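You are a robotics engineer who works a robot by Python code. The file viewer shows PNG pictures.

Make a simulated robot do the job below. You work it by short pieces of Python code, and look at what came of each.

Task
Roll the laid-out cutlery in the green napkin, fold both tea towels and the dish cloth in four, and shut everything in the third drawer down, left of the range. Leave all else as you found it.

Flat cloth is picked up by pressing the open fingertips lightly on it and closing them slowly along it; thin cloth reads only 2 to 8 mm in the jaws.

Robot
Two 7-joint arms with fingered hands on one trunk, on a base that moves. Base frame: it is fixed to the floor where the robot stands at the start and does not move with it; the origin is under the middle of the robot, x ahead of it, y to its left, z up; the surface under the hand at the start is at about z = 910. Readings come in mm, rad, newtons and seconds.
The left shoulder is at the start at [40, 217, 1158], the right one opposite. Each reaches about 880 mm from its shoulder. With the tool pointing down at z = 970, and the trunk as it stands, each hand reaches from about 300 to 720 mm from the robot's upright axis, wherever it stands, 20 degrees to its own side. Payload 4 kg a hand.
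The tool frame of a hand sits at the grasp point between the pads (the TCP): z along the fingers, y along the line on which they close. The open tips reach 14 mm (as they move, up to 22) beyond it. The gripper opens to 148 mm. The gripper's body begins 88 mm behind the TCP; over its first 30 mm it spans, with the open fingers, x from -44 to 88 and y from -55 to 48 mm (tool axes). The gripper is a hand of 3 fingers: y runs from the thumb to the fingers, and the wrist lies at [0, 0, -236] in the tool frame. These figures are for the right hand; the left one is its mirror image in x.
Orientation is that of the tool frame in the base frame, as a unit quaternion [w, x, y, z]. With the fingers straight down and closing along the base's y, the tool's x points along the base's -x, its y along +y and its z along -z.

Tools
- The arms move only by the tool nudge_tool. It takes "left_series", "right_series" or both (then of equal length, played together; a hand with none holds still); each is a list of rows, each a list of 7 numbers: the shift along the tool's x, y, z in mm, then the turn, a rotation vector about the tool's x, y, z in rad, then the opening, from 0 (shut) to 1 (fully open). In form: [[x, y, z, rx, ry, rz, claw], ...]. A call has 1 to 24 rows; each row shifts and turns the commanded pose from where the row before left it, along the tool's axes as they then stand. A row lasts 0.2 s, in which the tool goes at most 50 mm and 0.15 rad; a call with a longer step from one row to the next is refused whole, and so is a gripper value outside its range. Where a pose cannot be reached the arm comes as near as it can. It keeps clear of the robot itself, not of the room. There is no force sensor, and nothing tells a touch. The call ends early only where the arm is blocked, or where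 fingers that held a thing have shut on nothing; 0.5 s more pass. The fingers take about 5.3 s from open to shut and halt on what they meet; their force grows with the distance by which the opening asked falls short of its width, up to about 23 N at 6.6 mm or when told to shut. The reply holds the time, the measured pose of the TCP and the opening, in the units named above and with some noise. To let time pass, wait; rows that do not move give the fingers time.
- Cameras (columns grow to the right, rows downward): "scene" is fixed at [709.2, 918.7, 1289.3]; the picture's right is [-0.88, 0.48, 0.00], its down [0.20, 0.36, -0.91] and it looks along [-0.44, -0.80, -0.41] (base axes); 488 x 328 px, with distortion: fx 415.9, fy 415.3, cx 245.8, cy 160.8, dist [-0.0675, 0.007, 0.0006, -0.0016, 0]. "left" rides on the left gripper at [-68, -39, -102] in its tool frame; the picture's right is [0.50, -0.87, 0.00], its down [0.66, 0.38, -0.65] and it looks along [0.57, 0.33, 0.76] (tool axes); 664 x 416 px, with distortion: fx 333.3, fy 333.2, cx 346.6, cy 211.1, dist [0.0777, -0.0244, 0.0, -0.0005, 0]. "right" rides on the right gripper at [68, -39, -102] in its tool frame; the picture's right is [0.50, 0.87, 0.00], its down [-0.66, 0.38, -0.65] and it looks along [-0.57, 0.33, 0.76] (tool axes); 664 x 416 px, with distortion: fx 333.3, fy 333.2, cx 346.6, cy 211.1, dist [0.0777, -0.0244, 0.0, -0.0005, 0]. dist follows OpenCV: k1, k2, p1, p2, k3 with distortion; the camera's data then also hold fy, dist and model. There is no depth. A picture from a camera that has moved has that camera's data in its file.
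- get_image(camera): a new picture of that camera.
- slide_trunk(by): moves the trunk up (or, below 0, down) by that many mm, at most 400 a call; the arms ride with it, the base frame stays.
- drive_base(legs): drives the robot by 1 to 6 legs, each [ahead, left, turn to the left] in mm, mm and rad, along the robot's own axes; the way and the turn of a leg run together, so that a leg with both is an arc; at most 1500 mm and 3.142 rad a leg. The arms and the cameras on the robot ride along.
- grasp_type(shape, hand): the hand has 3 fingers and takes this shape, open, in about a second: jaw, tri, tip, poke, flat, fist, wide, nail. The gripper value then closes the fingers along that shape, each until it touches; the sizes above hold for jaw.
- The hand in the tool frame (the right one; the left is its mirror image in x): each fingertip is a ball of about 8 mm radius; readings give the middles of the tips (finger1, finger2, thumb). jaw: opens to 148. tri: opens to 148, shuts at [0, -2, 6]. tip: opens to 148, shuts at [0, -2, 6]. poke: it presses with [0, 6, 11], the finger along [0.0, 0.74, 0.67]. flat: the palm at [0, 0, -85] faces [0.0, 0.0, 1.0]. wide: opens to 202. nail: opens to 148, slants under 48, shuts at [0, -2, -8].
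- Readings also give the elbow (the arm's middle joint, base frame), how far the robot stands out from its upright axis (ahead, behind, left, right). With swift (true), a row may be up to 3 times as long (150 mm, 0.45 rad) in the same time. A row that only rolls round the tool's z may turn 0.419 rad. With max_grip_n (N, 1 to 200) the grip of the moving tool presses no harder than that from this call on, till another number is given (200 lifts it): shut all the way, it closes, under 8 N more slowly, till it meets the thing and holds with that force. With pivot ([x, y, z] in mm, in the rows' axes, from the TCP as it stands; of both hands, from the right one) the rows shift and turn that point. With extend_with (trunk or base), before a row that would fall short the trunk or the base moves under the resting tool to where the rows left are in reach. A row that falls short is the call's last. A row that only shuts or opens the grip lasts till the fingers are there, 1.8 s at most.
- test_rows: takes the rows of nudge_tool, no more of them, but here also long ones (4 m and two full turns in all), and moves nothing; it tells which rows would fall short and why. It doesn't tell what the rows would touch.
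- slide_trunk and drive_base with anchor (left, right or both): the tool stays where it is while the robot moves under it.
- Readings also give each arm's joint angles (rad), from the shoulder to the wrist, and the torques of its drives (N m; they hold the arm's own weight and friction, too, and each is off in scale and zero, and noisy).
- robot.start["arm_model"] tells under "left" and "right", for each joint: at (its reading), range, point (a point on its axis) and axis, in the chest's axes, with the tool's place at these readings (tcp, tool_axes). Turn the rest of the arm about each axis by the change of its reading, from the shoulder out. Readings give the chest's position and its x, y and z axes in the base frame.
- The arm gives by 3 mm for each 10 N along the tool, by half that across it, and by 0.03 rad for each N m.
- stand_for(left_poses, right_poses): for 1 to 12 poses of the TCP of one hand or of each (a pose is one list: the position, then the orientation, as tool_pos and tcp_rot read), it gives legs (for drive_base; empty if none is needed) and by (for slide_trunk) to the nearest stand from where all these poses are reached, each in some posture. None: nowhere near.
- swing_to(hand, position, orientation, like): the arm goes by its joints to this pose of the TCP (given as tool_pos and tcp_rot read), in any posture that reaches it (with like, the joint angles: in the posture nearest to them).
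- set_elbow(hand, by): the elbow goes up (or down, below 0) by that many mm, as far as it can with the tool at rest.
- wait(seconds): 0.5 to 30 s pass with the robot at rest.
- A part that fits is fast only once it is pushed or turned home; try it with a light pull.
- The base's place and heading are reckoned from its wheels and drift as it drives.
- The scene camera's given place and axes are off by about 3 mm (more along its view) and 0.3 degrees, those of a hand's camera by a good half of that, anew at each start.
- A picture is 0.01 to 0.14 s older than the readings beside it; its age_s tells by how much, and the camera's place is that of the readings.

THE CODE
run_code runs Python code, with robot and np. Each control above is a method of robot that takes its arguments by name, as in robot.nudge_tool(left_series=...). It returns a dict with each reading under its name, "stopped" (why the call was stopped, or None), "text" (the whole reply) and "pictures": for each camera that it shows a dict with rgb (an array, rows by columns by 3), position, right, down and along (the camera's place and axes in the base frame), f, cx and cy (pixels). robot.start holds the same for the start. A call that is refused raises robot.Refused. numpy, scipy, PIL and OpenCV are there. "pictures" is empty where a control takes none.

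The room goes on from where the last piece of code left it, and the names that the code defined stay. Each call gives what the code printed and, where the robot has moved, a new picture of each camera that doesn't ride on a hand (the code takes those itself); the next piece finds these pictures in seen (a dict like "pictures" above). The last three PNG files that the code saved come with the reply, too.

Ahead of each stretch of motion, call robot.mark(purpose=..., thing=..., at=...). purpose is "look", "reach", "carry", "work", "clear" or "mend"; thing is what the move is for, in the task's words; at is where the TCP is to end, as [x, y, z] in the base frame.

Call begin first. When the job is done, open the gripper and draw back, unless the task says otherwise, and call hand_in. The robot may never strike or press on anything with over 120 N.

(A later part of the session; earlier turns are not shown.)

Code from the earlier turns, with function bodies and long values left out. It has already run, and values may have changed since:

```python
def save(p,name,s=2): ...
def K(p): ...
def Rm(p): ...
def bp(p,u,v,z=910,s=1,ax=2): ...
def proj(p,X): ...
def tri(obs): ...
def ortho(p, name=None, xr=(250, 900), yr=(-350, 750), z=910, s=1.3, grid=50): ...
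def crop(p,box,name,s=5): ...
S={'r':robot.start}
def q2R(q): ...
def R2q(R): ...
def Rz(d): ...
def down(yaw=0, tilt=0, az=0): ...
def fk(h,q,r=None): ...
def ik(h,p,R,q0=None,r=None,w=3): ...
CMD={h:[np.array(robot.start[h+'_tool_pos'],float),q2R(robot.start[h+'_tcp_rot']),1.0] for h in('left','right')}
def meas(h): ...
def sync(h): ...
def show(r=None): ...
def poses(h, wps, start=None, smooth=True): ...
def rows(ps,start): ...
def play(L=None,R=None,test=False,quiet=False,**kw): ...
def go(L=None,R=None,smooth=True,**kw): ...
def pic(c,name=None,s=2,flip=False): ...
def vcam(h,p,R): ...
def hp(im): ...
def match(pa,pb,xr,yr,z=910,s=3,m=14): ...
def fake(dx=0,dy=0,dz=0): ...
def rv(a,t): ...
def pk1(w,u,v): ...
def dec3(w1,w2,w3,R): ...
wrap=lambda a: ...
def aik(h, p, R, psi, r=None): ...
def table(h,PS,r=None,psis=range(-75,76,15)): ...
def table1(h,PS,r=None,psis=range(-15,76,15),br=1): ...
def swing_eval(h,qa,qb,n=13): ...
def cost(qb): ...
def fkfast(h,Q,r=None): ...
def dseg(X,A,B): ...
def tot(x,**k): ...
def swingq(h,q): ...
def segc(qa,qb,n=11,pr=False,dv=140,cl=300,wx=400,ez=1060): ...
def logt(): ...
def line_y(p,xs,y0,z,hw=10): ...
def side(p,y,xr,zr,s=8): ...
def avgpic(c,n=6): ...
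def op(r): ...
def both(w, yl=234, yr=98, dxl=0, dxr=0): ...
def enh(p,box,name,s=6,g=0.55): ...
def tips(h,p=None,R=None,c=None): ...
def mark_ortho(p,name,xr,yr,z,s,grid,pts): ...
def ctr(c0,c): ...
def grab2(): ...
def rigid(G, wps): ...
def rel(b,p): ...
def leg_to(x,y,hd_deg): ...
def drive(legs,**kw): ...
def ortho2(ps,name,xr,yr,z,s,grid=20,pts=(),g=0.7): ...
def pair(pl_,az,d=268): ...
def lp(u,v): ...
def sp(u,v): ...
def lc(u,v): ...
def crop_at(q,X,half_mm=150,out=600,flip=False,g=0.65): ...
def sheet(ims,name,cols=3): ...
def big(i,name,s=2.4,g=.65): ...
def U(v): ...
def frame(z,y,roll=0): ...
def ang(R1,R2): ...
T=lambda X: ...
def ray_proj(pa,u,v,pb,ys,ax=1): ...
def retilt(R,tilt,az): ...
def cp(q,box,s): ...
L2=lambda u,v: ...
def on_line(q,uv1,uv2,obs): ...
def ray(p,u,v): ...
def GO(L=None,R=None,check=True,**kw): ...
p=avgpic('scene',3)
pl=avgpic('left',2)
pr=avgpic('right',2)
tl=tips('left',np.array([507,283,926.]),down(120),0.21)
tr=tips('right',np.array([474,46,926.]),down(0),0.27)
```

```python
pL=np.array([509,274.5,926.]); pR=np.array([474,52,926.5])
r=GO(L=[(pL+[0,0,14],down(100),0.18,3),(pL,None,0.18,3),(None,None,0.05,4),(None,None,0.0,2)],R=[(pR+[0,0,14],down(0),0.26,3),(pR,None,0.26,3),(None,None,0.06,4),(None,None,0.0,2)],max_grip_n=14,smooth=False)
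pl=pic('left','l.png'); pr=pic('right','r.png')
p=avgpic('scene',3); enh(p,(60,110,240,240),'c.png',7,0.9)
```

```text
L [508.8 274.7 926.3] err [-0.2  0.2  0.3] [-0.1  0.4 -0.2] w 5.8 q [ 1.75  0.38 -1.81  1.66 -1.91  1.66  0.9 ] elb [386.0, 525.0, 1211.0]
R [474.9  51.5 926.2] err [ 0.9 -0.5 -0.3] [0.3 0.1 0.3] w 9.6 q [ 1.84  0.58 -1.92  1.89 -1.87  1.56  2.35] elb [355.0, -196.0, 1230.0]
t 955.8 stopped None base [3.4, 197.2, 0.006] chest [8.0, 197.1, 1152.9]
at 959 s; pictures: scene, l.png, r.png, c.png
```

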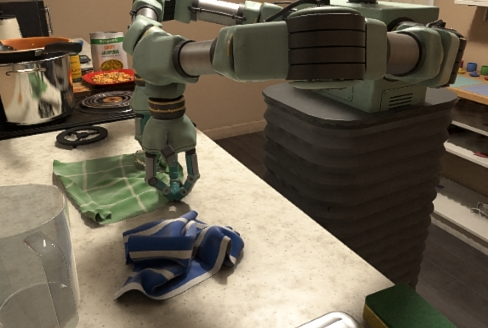

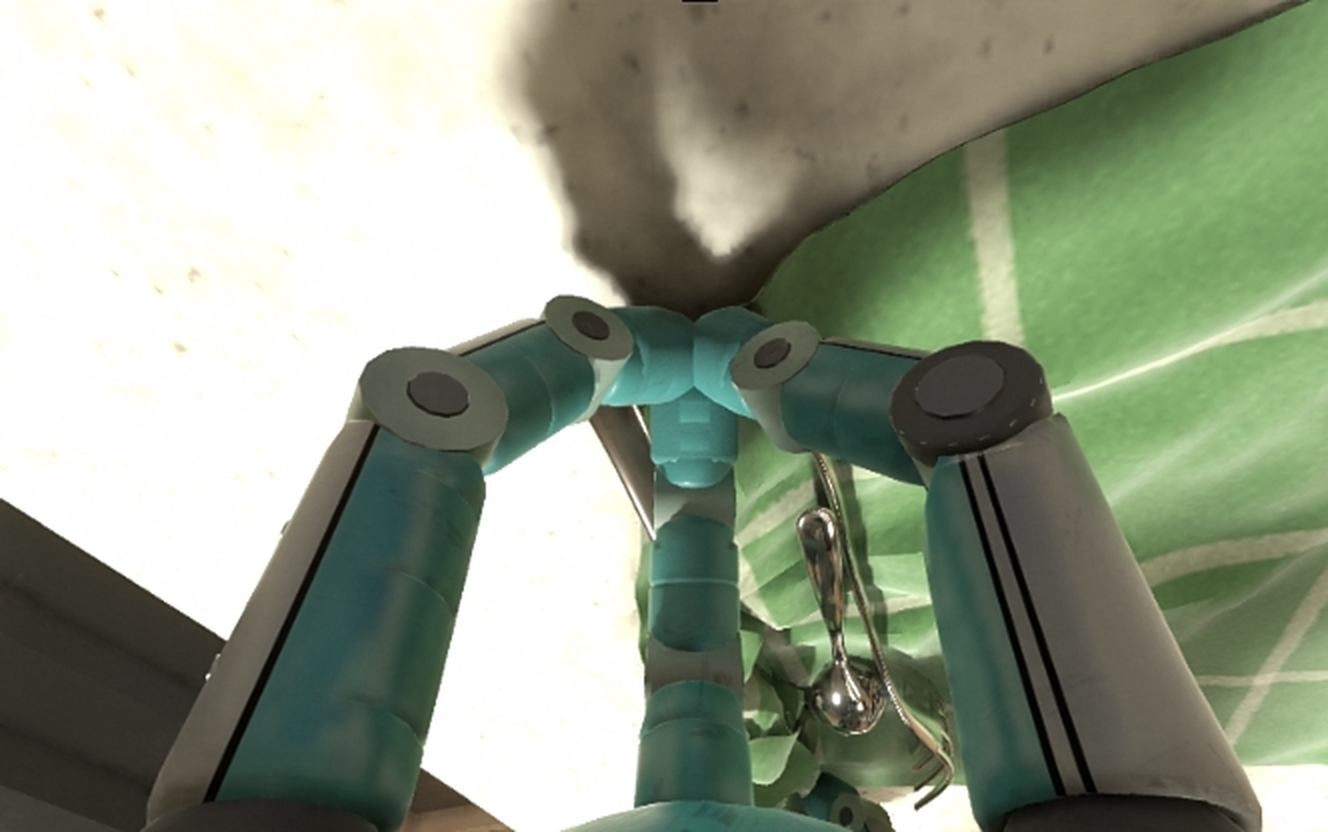

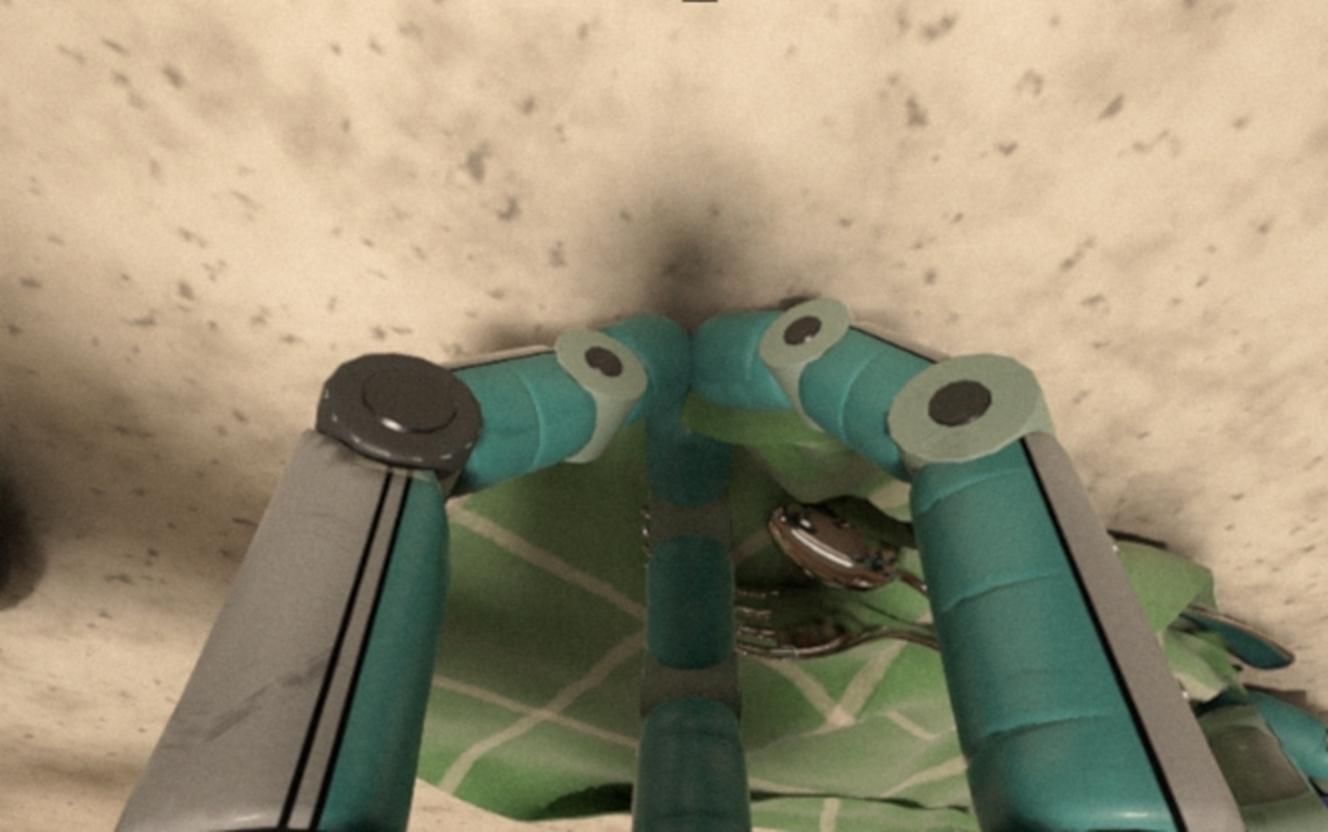

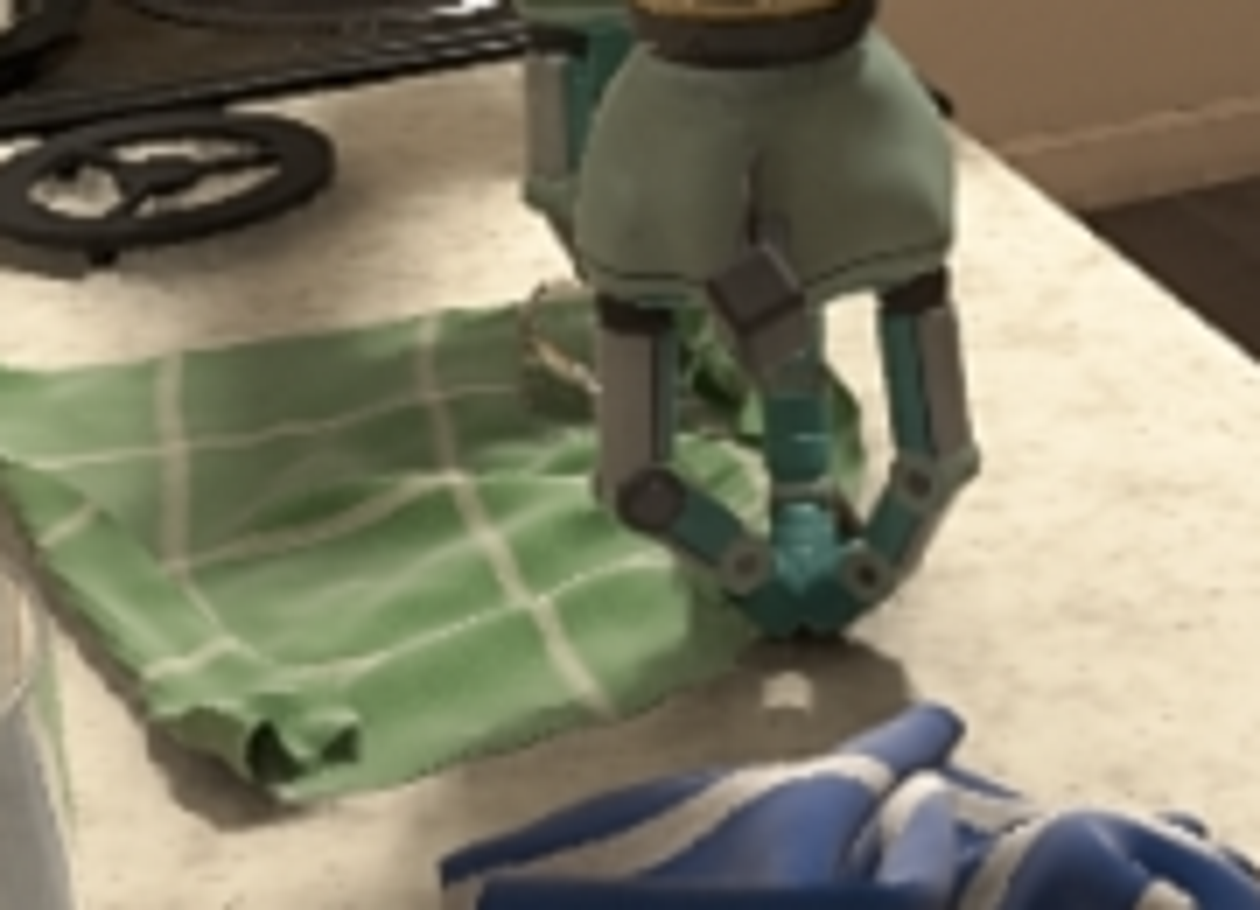

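```python
robot.mark(purpose='work',thing='green napkin',at=[513,32,955])
r=GO(L=[(np.array([509,296,931.]),None,0.0,5)],R=[(np.array([478,36,944.]),None,0.0,5)],max_grip_n=18)
pl=pic('left','l.png'); pr=pic('right','r.png')
p=avgpic('scene',3); enh(p,(60,110,240,240),'c.png',7,0.9)
```

```text
STOP time: 960.9
left_tool_pos: [509.0, 295.6, 931.0]
left_tcp_rot: [0.003, 0.765, -0.644, -0.002]
left_grip_width: 0.0
left_shape: jaw
left_fingertips: [[-6.6, 4.4, 5.3], [7.6, 3.2, 5.5], [-0.3, -7.5, 7.2]]
left_joint angles: [1.77, 0.433, -1.817, 1.681, -1.908, 1.667, 0.873]
left_joint torques: [20.8, 0.17, 8.58, -1.08, -0.13, 0.03, 0.12]
left_elbow: [379.0, 542.0, 1214.0]
right_tool_pos: [478.5, 35.5, 943.7]
right_tcp_rot: [-0.001, -0.003, 1.0, 0.003]
right_grip_width: 8.6
right_shape: jaw
right_fingertips: [[6.6, 3.8, 3.3], [-8.3, 3.6, 4.3], [-0.3, -7.4, 3.3]]
right_joint angles: [1.885, 0.621, -1.923, 1.878, -1.847, 1.59, 2.288]
right_joint torques: [15.48, -1.2, 5.87, -1.43, -0.22, 0.04, 0.1]
right_elbow: [345.0, -207.0, 1240.0]
left joints allow a turn about the tool's z of: [3.84, -2.618]
right joints allow a turn about the tool's z of: [1.222, -5.236]
trunk travel left (down, up): [-324.0, 181.0]
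robot x, y, heading: [3.4, 197.2, 0.006]
stands out: [570.0, 280.0, 410.0, 480.0]
chest position: [8.1, 197.0, 1152.9]
chest axes: [[1.0, 0.0036, -0.005], [-0.0036, 1.0, 0.0003], [0.005, -0.0003, 1.0]]
stopped in row 5 (left hand): the held thing left the tool; the commanded pose is now the measured one
L [509.  295.6 931. ] err [ 0.  -0.4  0. ] [-0.1  0.4 -0.2] w 0.0 q [ 1.77  0.43 -1.82  1.68 -1.91  1.67  0.87] elb [379.0, 542.0, 1214.0]
R [478.5  35.5 943.7] err [ 0.5 -0.5 -0.3] [0.3 0.1 0.3] w 8.6 q [ 1.89  0.62 -1.92  1.88 -1.85  1.59  2.29] elb [345.0, -207.0, 1240.0]
t 960.9 stopped stopped in row 5 (left hand): the held thing left the tool; the commanded pose is now the measured one base [3.4, 197.2, 0.006] chest [8.1, 197.0, 1152.9]
at 964 s; pictures: scene, l.png, r.png, c.png
```

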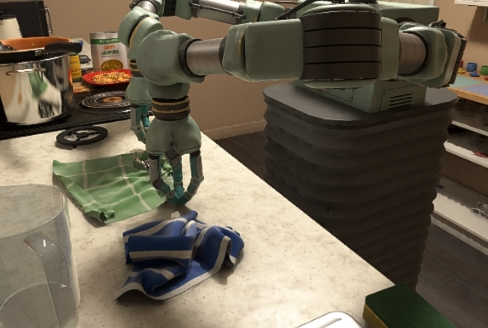

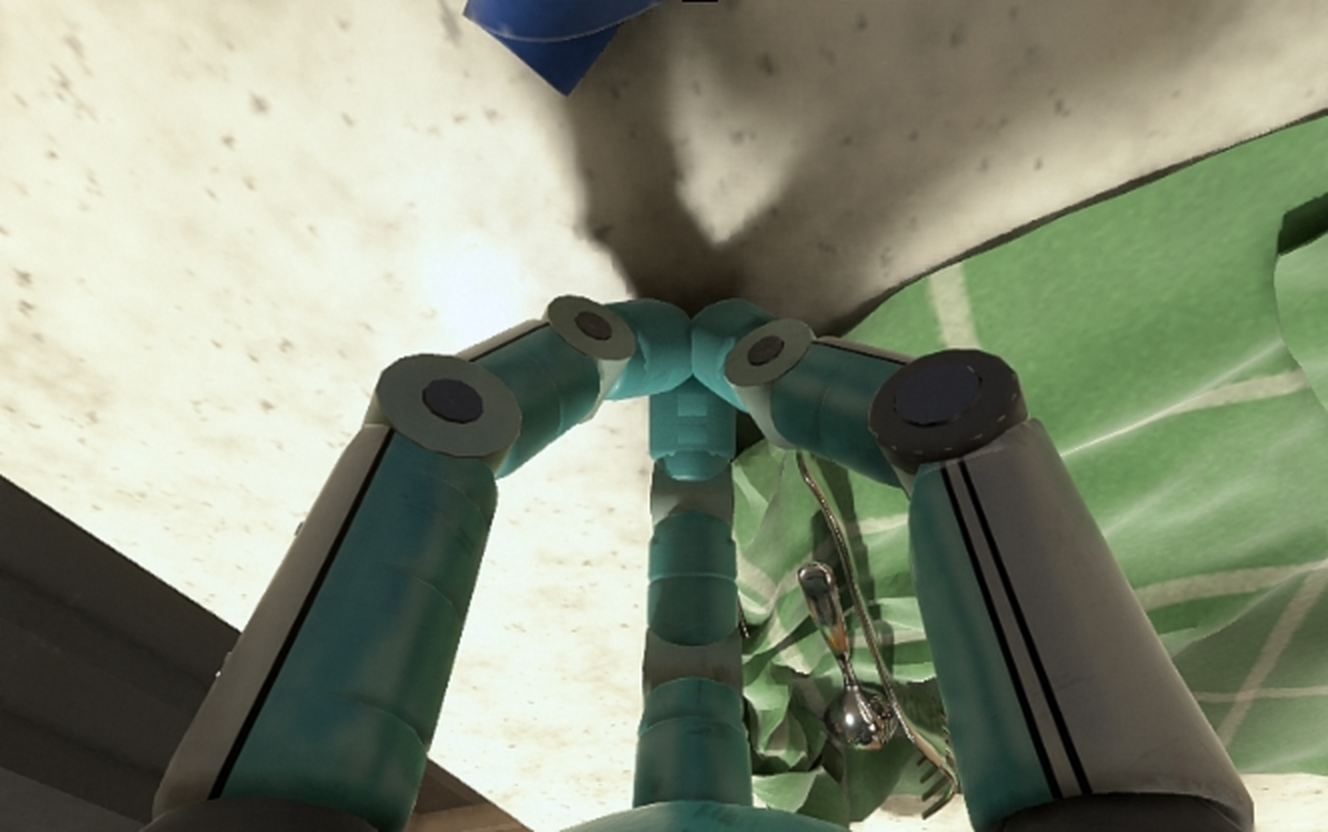

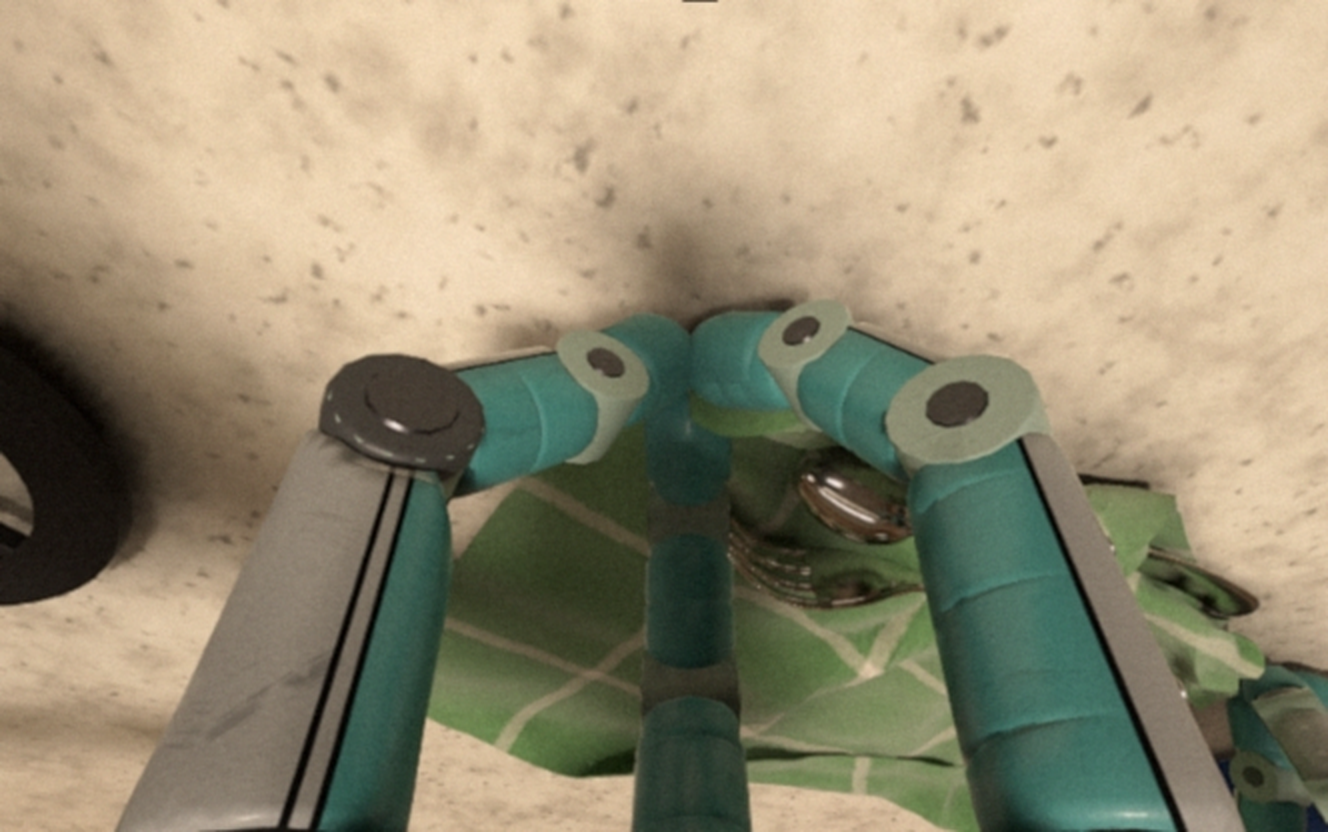

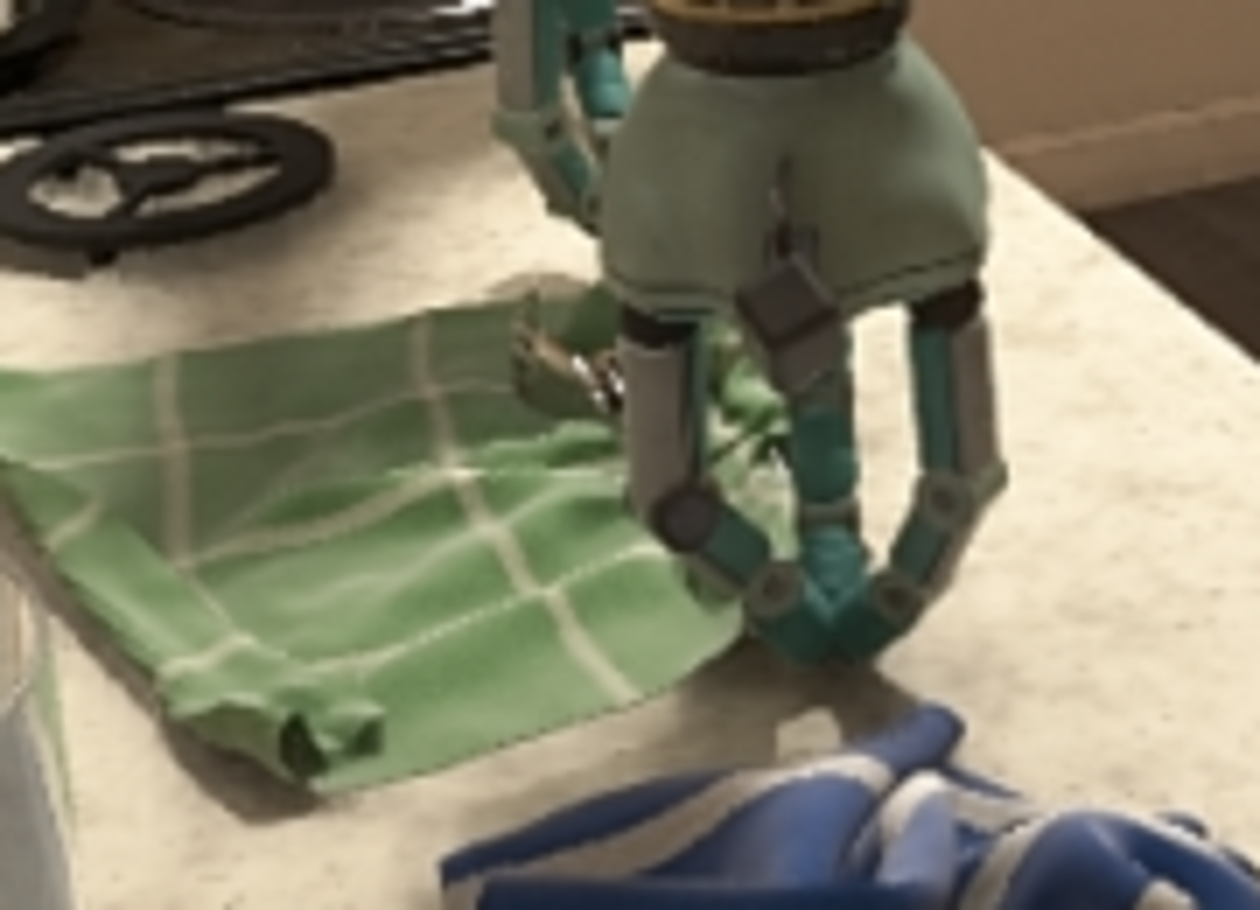

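```python
sync('left'); sync('right'); CMD['left'][2]=0.0; CMD['right'][2]=0.0
CMD['left'][1]=down(100); CMD['right'][1]=down(0)
robot.mark(purpose='mend',thing='green napkin',at=[505,280,926])
r=GO(L=[(np.array([505,290,985.]),down(120),0.45,5)],max_grip_n=18)
pl=avgpic('left',2); save(pl,'l.png',2)
ortho2([pl],'o1.png',(440,580),(150,330),922,7,grid=10)
p=avgpic('scene',3); enh(p,(100,130,220,230),'c.png',9,0.9)
```

```text
L [505.1 290.1 984.9] err [ 0.1  0.1 -0.1] [-0.3  0.4 -0.3] w 65.5 q [ 1.85  0.43 -1.76  1.67 -1.87  1.78  1.17] elb [374.0, 540.0, 1242.0]
R [478.3  35.6 943.7] err [-0.2  0.1  0. ] [0.3 0.1 0.3] w 8.6 q [ 1.88  0.62 -1.92  1.88 -1.85  1.59  2.29] elb [345.0, -207.0, 1240.0]
t 966.0 stopped None base [3.4, 197.2, 0.006] chest [7.9, 197.1, 1152.9]
at 969 s; pictures: scene, l.png, o1.png, c.png
```

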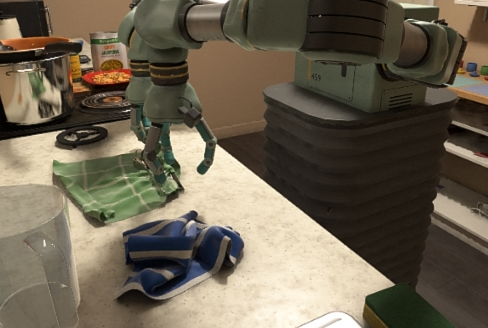

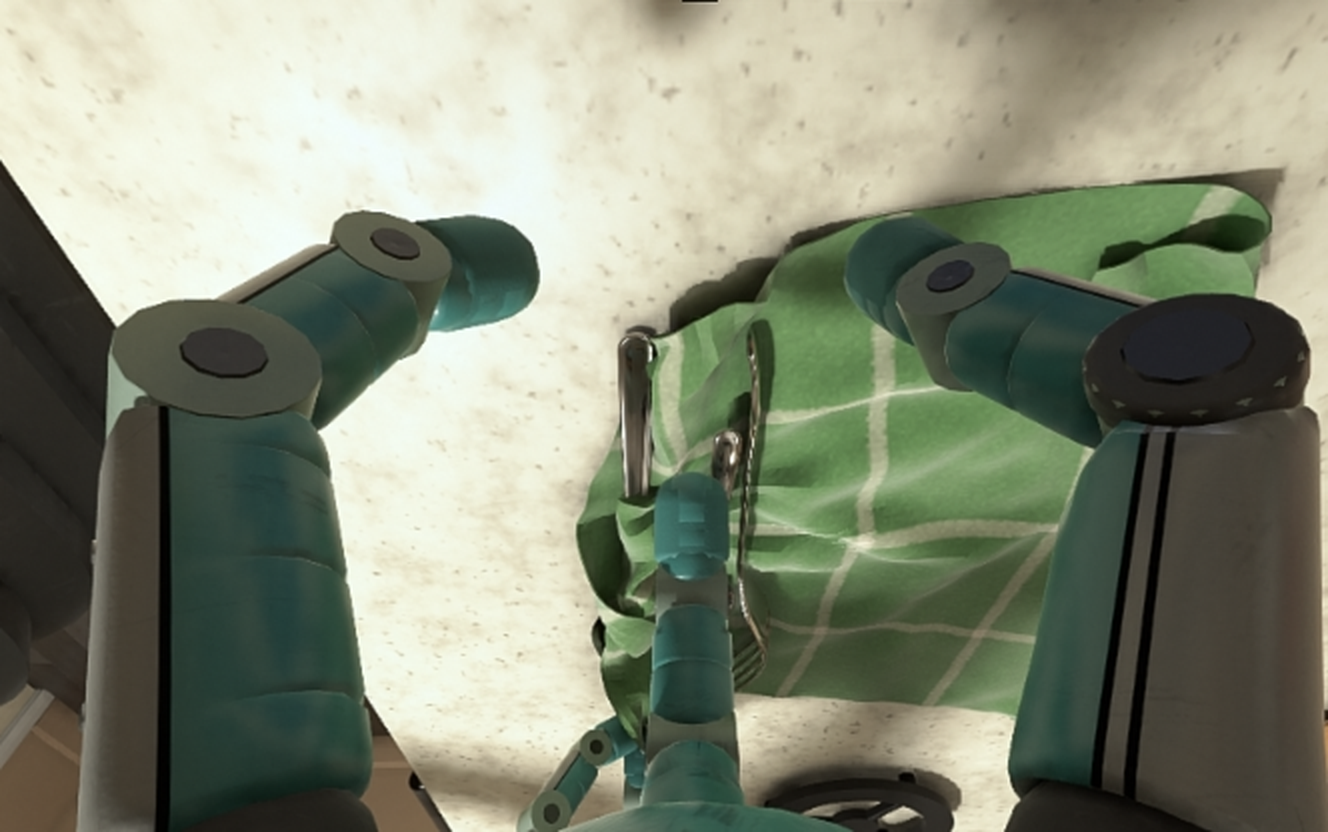

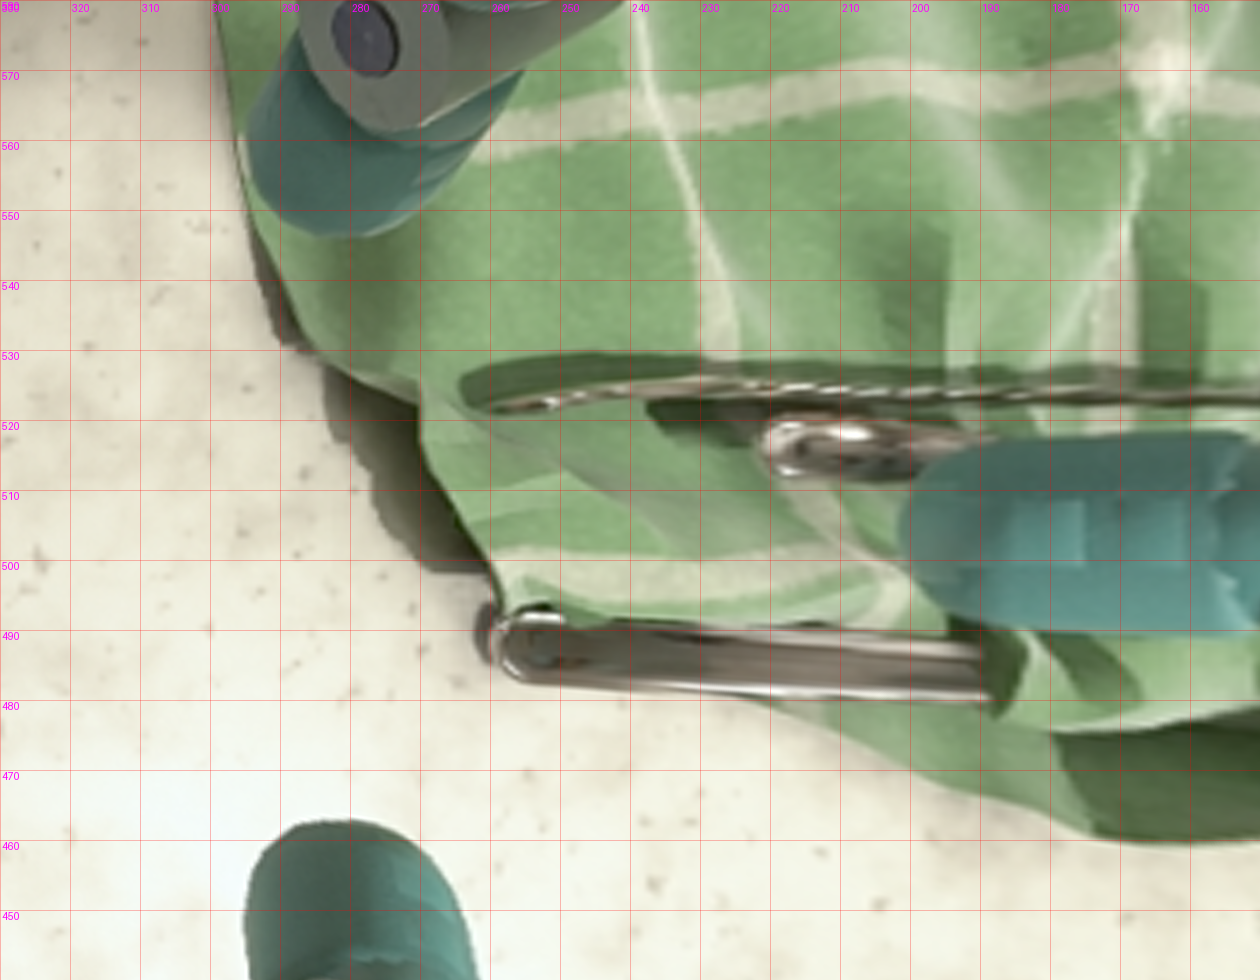

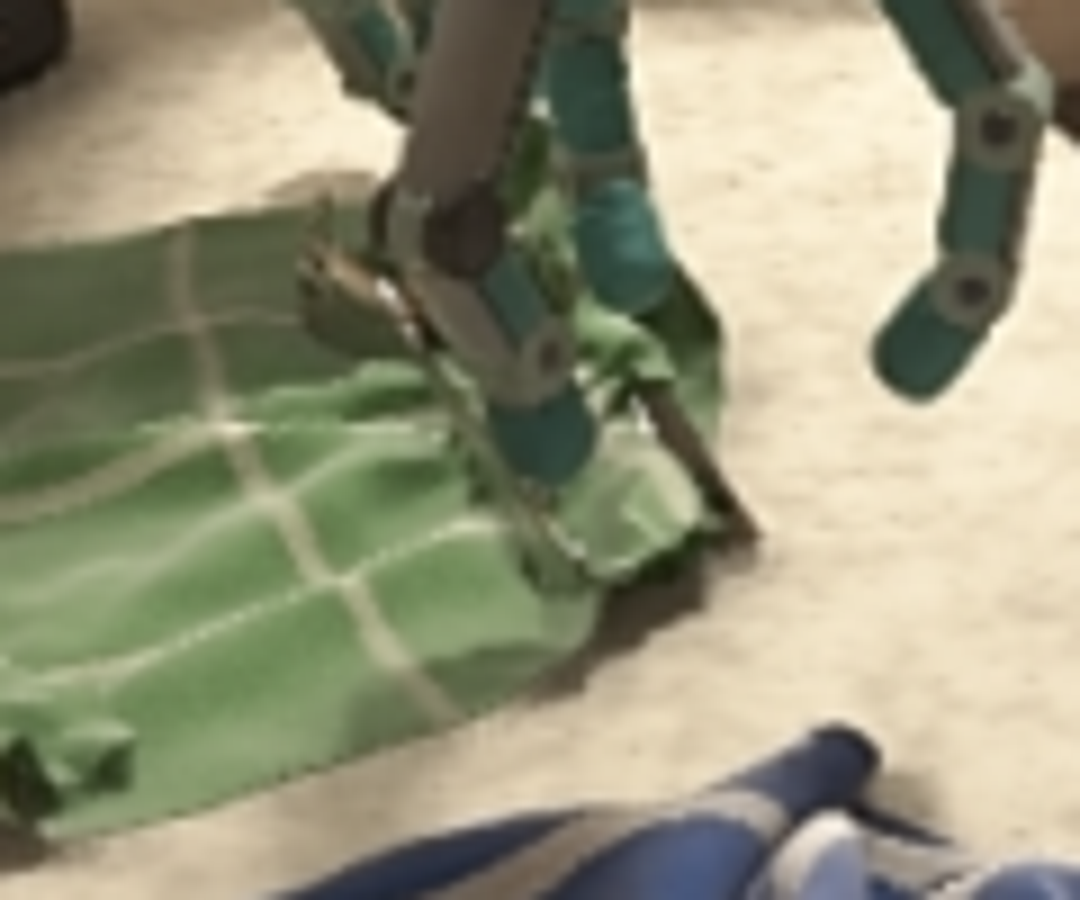

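```python
f=cp(p,(100,130),9)
for a,b in [((720,330),(578,520)),((720,330),(580,545)),((690,280),(590,580)),((720,400),(590,470)),((655,380),(635,497)),((758,535),(635,335))]:
    print(a,b,tri([f(*a),(pl,b[0],b[1],2)]))
enh(pl,(260,190,400,380),'c.png',6,0.6)
pr=avgpic('right',3); enh(pr,(380,200,664,400),'c2.png',4,0.7)
```

```text
(720, 330) (578, 520) (array([462.79, 193.39, 935.24]), [2.7, 2.7])
(720, 330) (580, 545) (array([457.39, 170.26, 925.57]), [5.3, 5.3])
(690, 280) (590, 580) (array([463.2 , 169.39, 939.91]), [5.5, 5.5])
(720, 400) (590, 470) (array([467.44, 205.79, 924.  ]), [1.9, 1.9])
(655, 380) (635, 497) (array([482.27, 202.6 , 932.02]), [3.4, 3.4])
(758, 535) (635, 335) (array([483.32, 260.61, 920.48]), [4.9, 4.9])
at 974 s; pictures: c.png, c2.png
```

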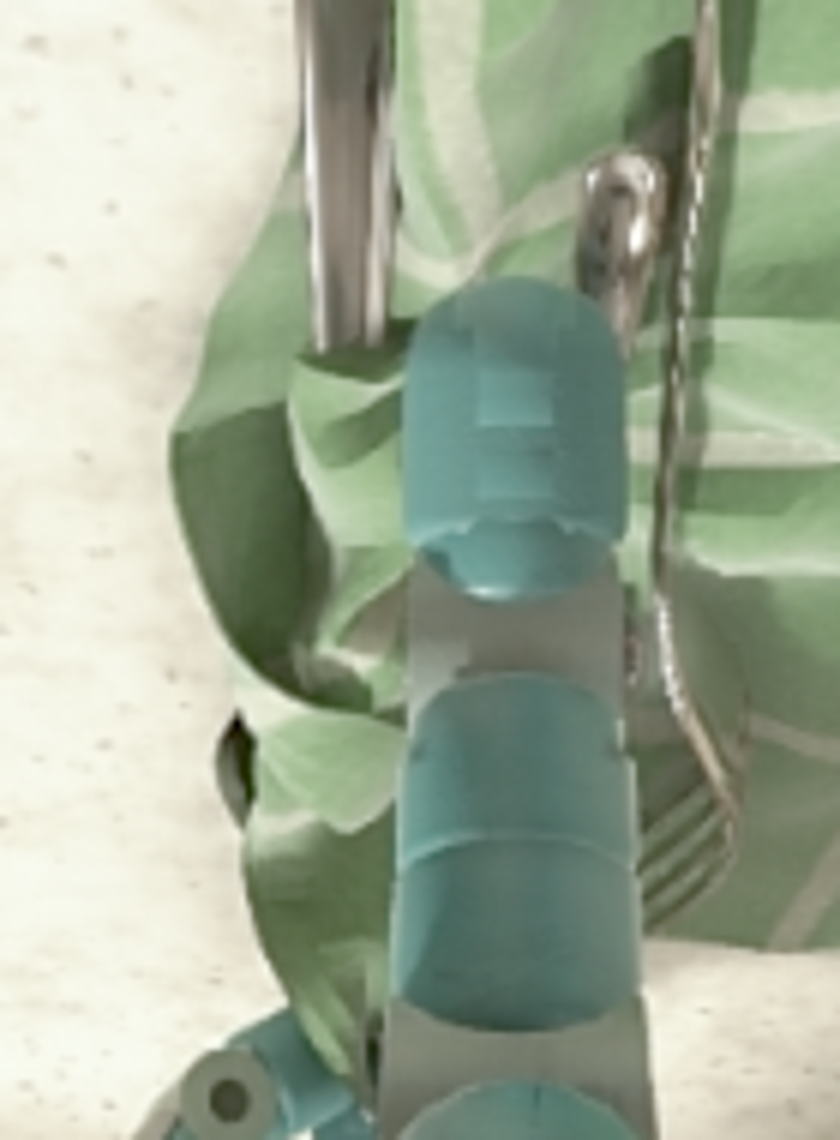

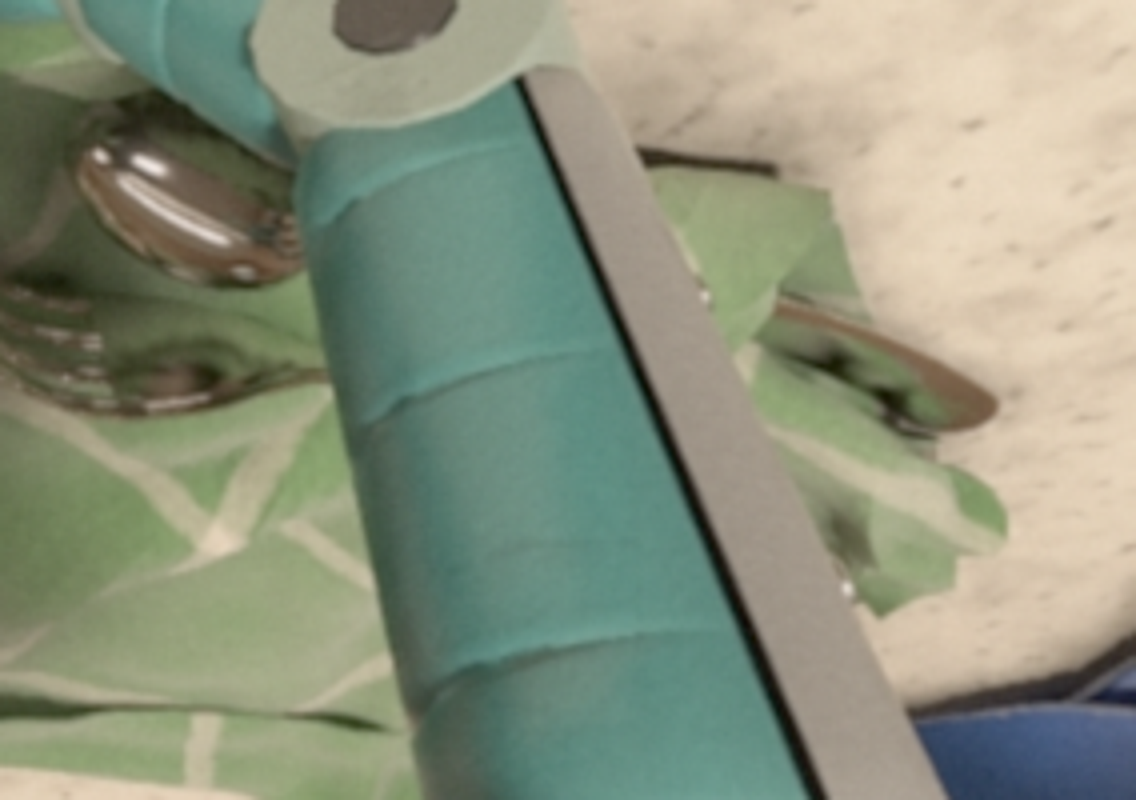

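```python
pL=np.array([484,238,930.])
r=GO(L=[(pL+[0,0,25],down(90),0.2,6),(pL,None,0.2,4)],max_grip_n=8)
pl=pic('left','l0.png')
r=GO(L=[(None,None,0.04,4),(None,None,0.0,2)],max_grip_n=8)
r=GO(L=[(pL+[0,0,14],None,0.0,3)],max_grip_n=8)
pl=pic('left','l.png')
p=avgpic('scene',3); enh(p,(100,130,220,230),'c.png',9,0.9)
```

```text
L [483.4 238.2 930.8] err [-0.6  0.2  0.8] [ 0.2  0.5 -0.3] w 29.0 q [ 1.77  0.31 -1.8   1.71 -1.9   1.66  0.85] elb [392.0, 500.0, 1216.0]
R [478.4  35.4 943.6] err [-0.1 -0.1 -0.1] [0.3 0.1 0.3] w 8.6 q [ 1.88  0.62 -1.92  1.88 -1.85  1.59  2.29] elb [345.0, -207.0, 1240.0]
t 980.1 stopped None base [3.4, 197.2, 0.006] chest [8.0, 196.8, 1152.9]
L [483.8 238.  930.6] err [-0.2  0.   0.6] [ 0.2  0.5 -0.3] w 6.2 q [ 1.76  0.31 -1.8   1.71 -1.9   1.66  0.85] elb [392.0, 499.0, 1216.0]
R [478.4  35.4 943.6] err [-0.1 -0.1 -0.1] [0.3 0.1 0.3] w 8.6 q [ 1.88  0.62 -1.92  1.88 -1.85  1.59  2.29] elb [345.0, -207.0, 1240.0]
t 984.6 stopped None base [3.4, 197.2, 0.006] chest [7.9, 196.8, 1152.9]
L [484.3 238.  944.4] err [0.3 0.  0.4] [ 0.2  0.5 -0.3] w 6.0 q [ 1.79  0.31 -1.79  1.7  -1.89  1.68  0.83] elb [391.0, 499.0, 1225.0]
R [478.4  35.4 943.6] err [-0.1 -0.1 -0.1] [0.3 0.1 0.3] w 8.6 q [ 1.88  0.62 -1.92  1.88 -1.85  1.59  2.29] elb [345.0, -207.0, 1240.0]
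t 986.0 stopped None base [3.4, 197.2, 0.006] chest [7.9, 196.8, 1152.9]
at 987 s; pictures: scene, l0.png, l.png, c.png
```

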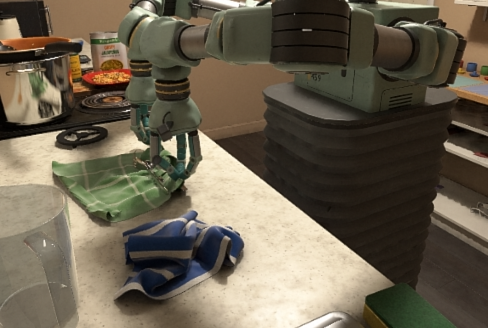

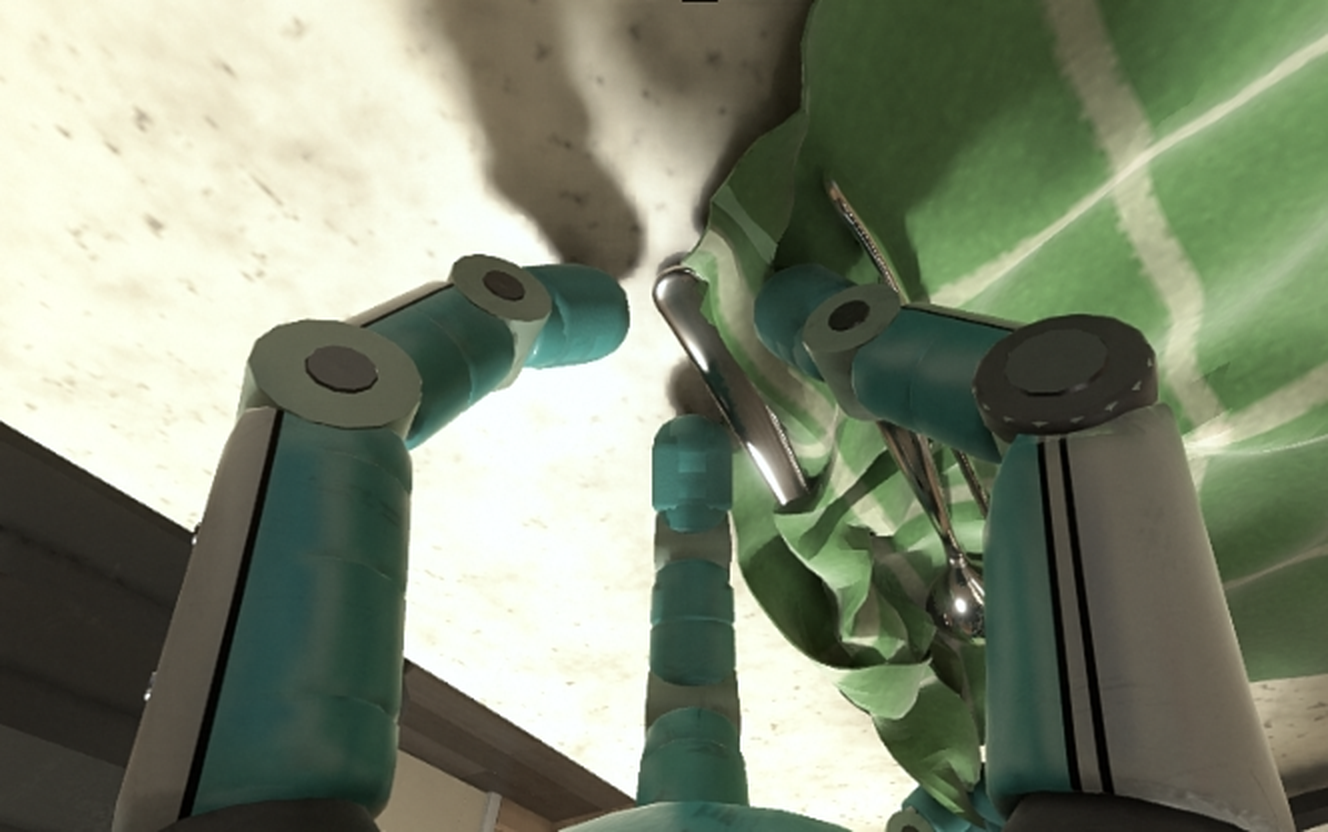

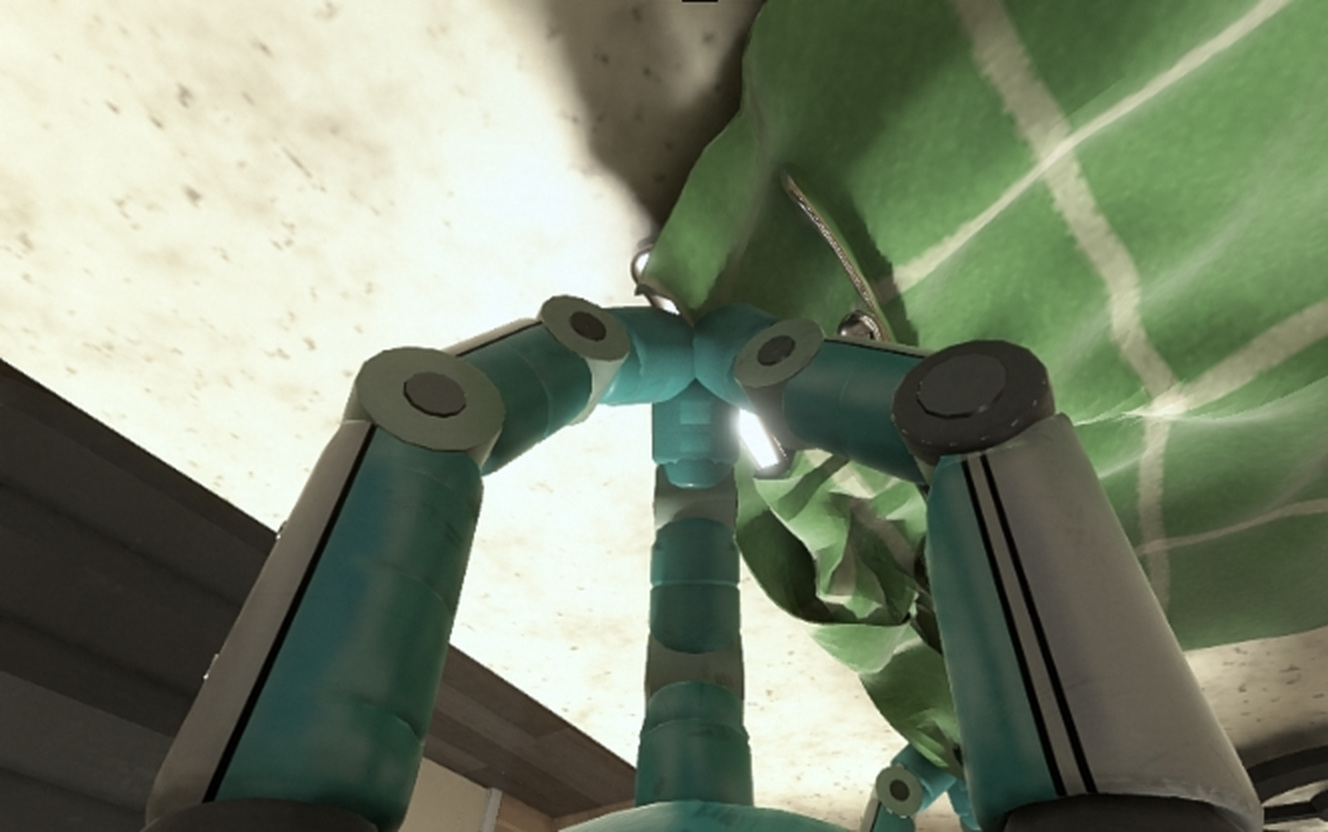

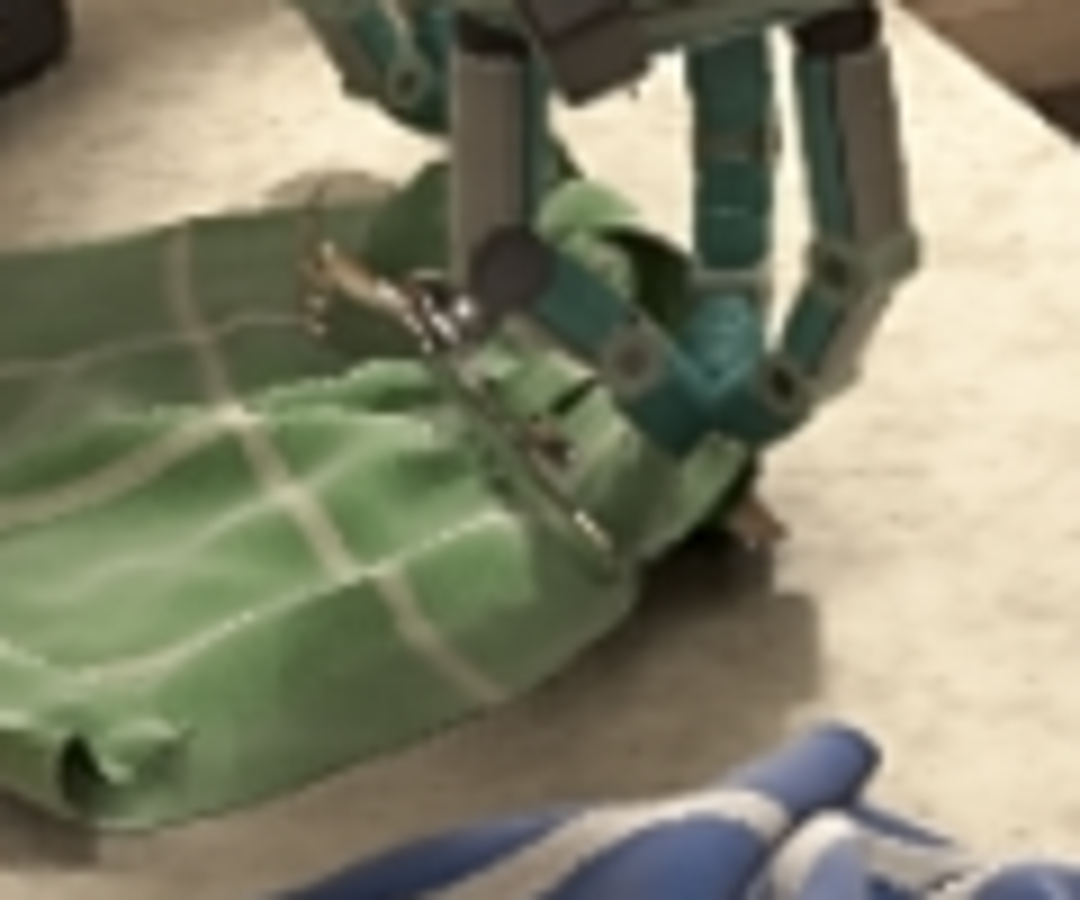

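```python
robot.mark(purpose='work',thing='green napkin',at=[530,34,962])
r=GO(L=[(np.array([496,242,956.]),None,0.0,3),(np.array([516,246,961.]),None,0.0,3),(np.array([533,248,957.]),None,0.0,3)],R=[(np.array([487,34,962.]),None,0.0,3),(np.array([508,33,970.]),None,0.0,3),(np.array([528,33,966.]),None,0.0,3)],max_grip_n=14)
pl=pic('left','l.png'); pr=pic('right','r.png')
p=avgpic('scene',3); enh(p,(80,130,220,230),'c.png',9,0.8)
```

```text
L [533.2 247.4 956.9] err [ 0.2 -0.6 -0.1] [-0.2  0.3 -0.3] w 5.3 q [ 1.81  0.28 -1.81  1.5  -1.85  1.7   0.64] elb [392.0, 490.0, 1231.0]
R [528.   32.8 965.3] err [ 0.  -0.2 -0.7] [0.3 0.2 0.3] w 8.2 q [ 1.9   0.56 -1.93  1.65 -1.79  1.64  2.09] elb [354.0, -187.0, 1250.0]
t 989.7 stopped None base [3.4, 197.2, 0.006] chest [8.6, 196.8, 1152.9]
at 990 s; pictures: scene, l.png, r.png, c.png
```

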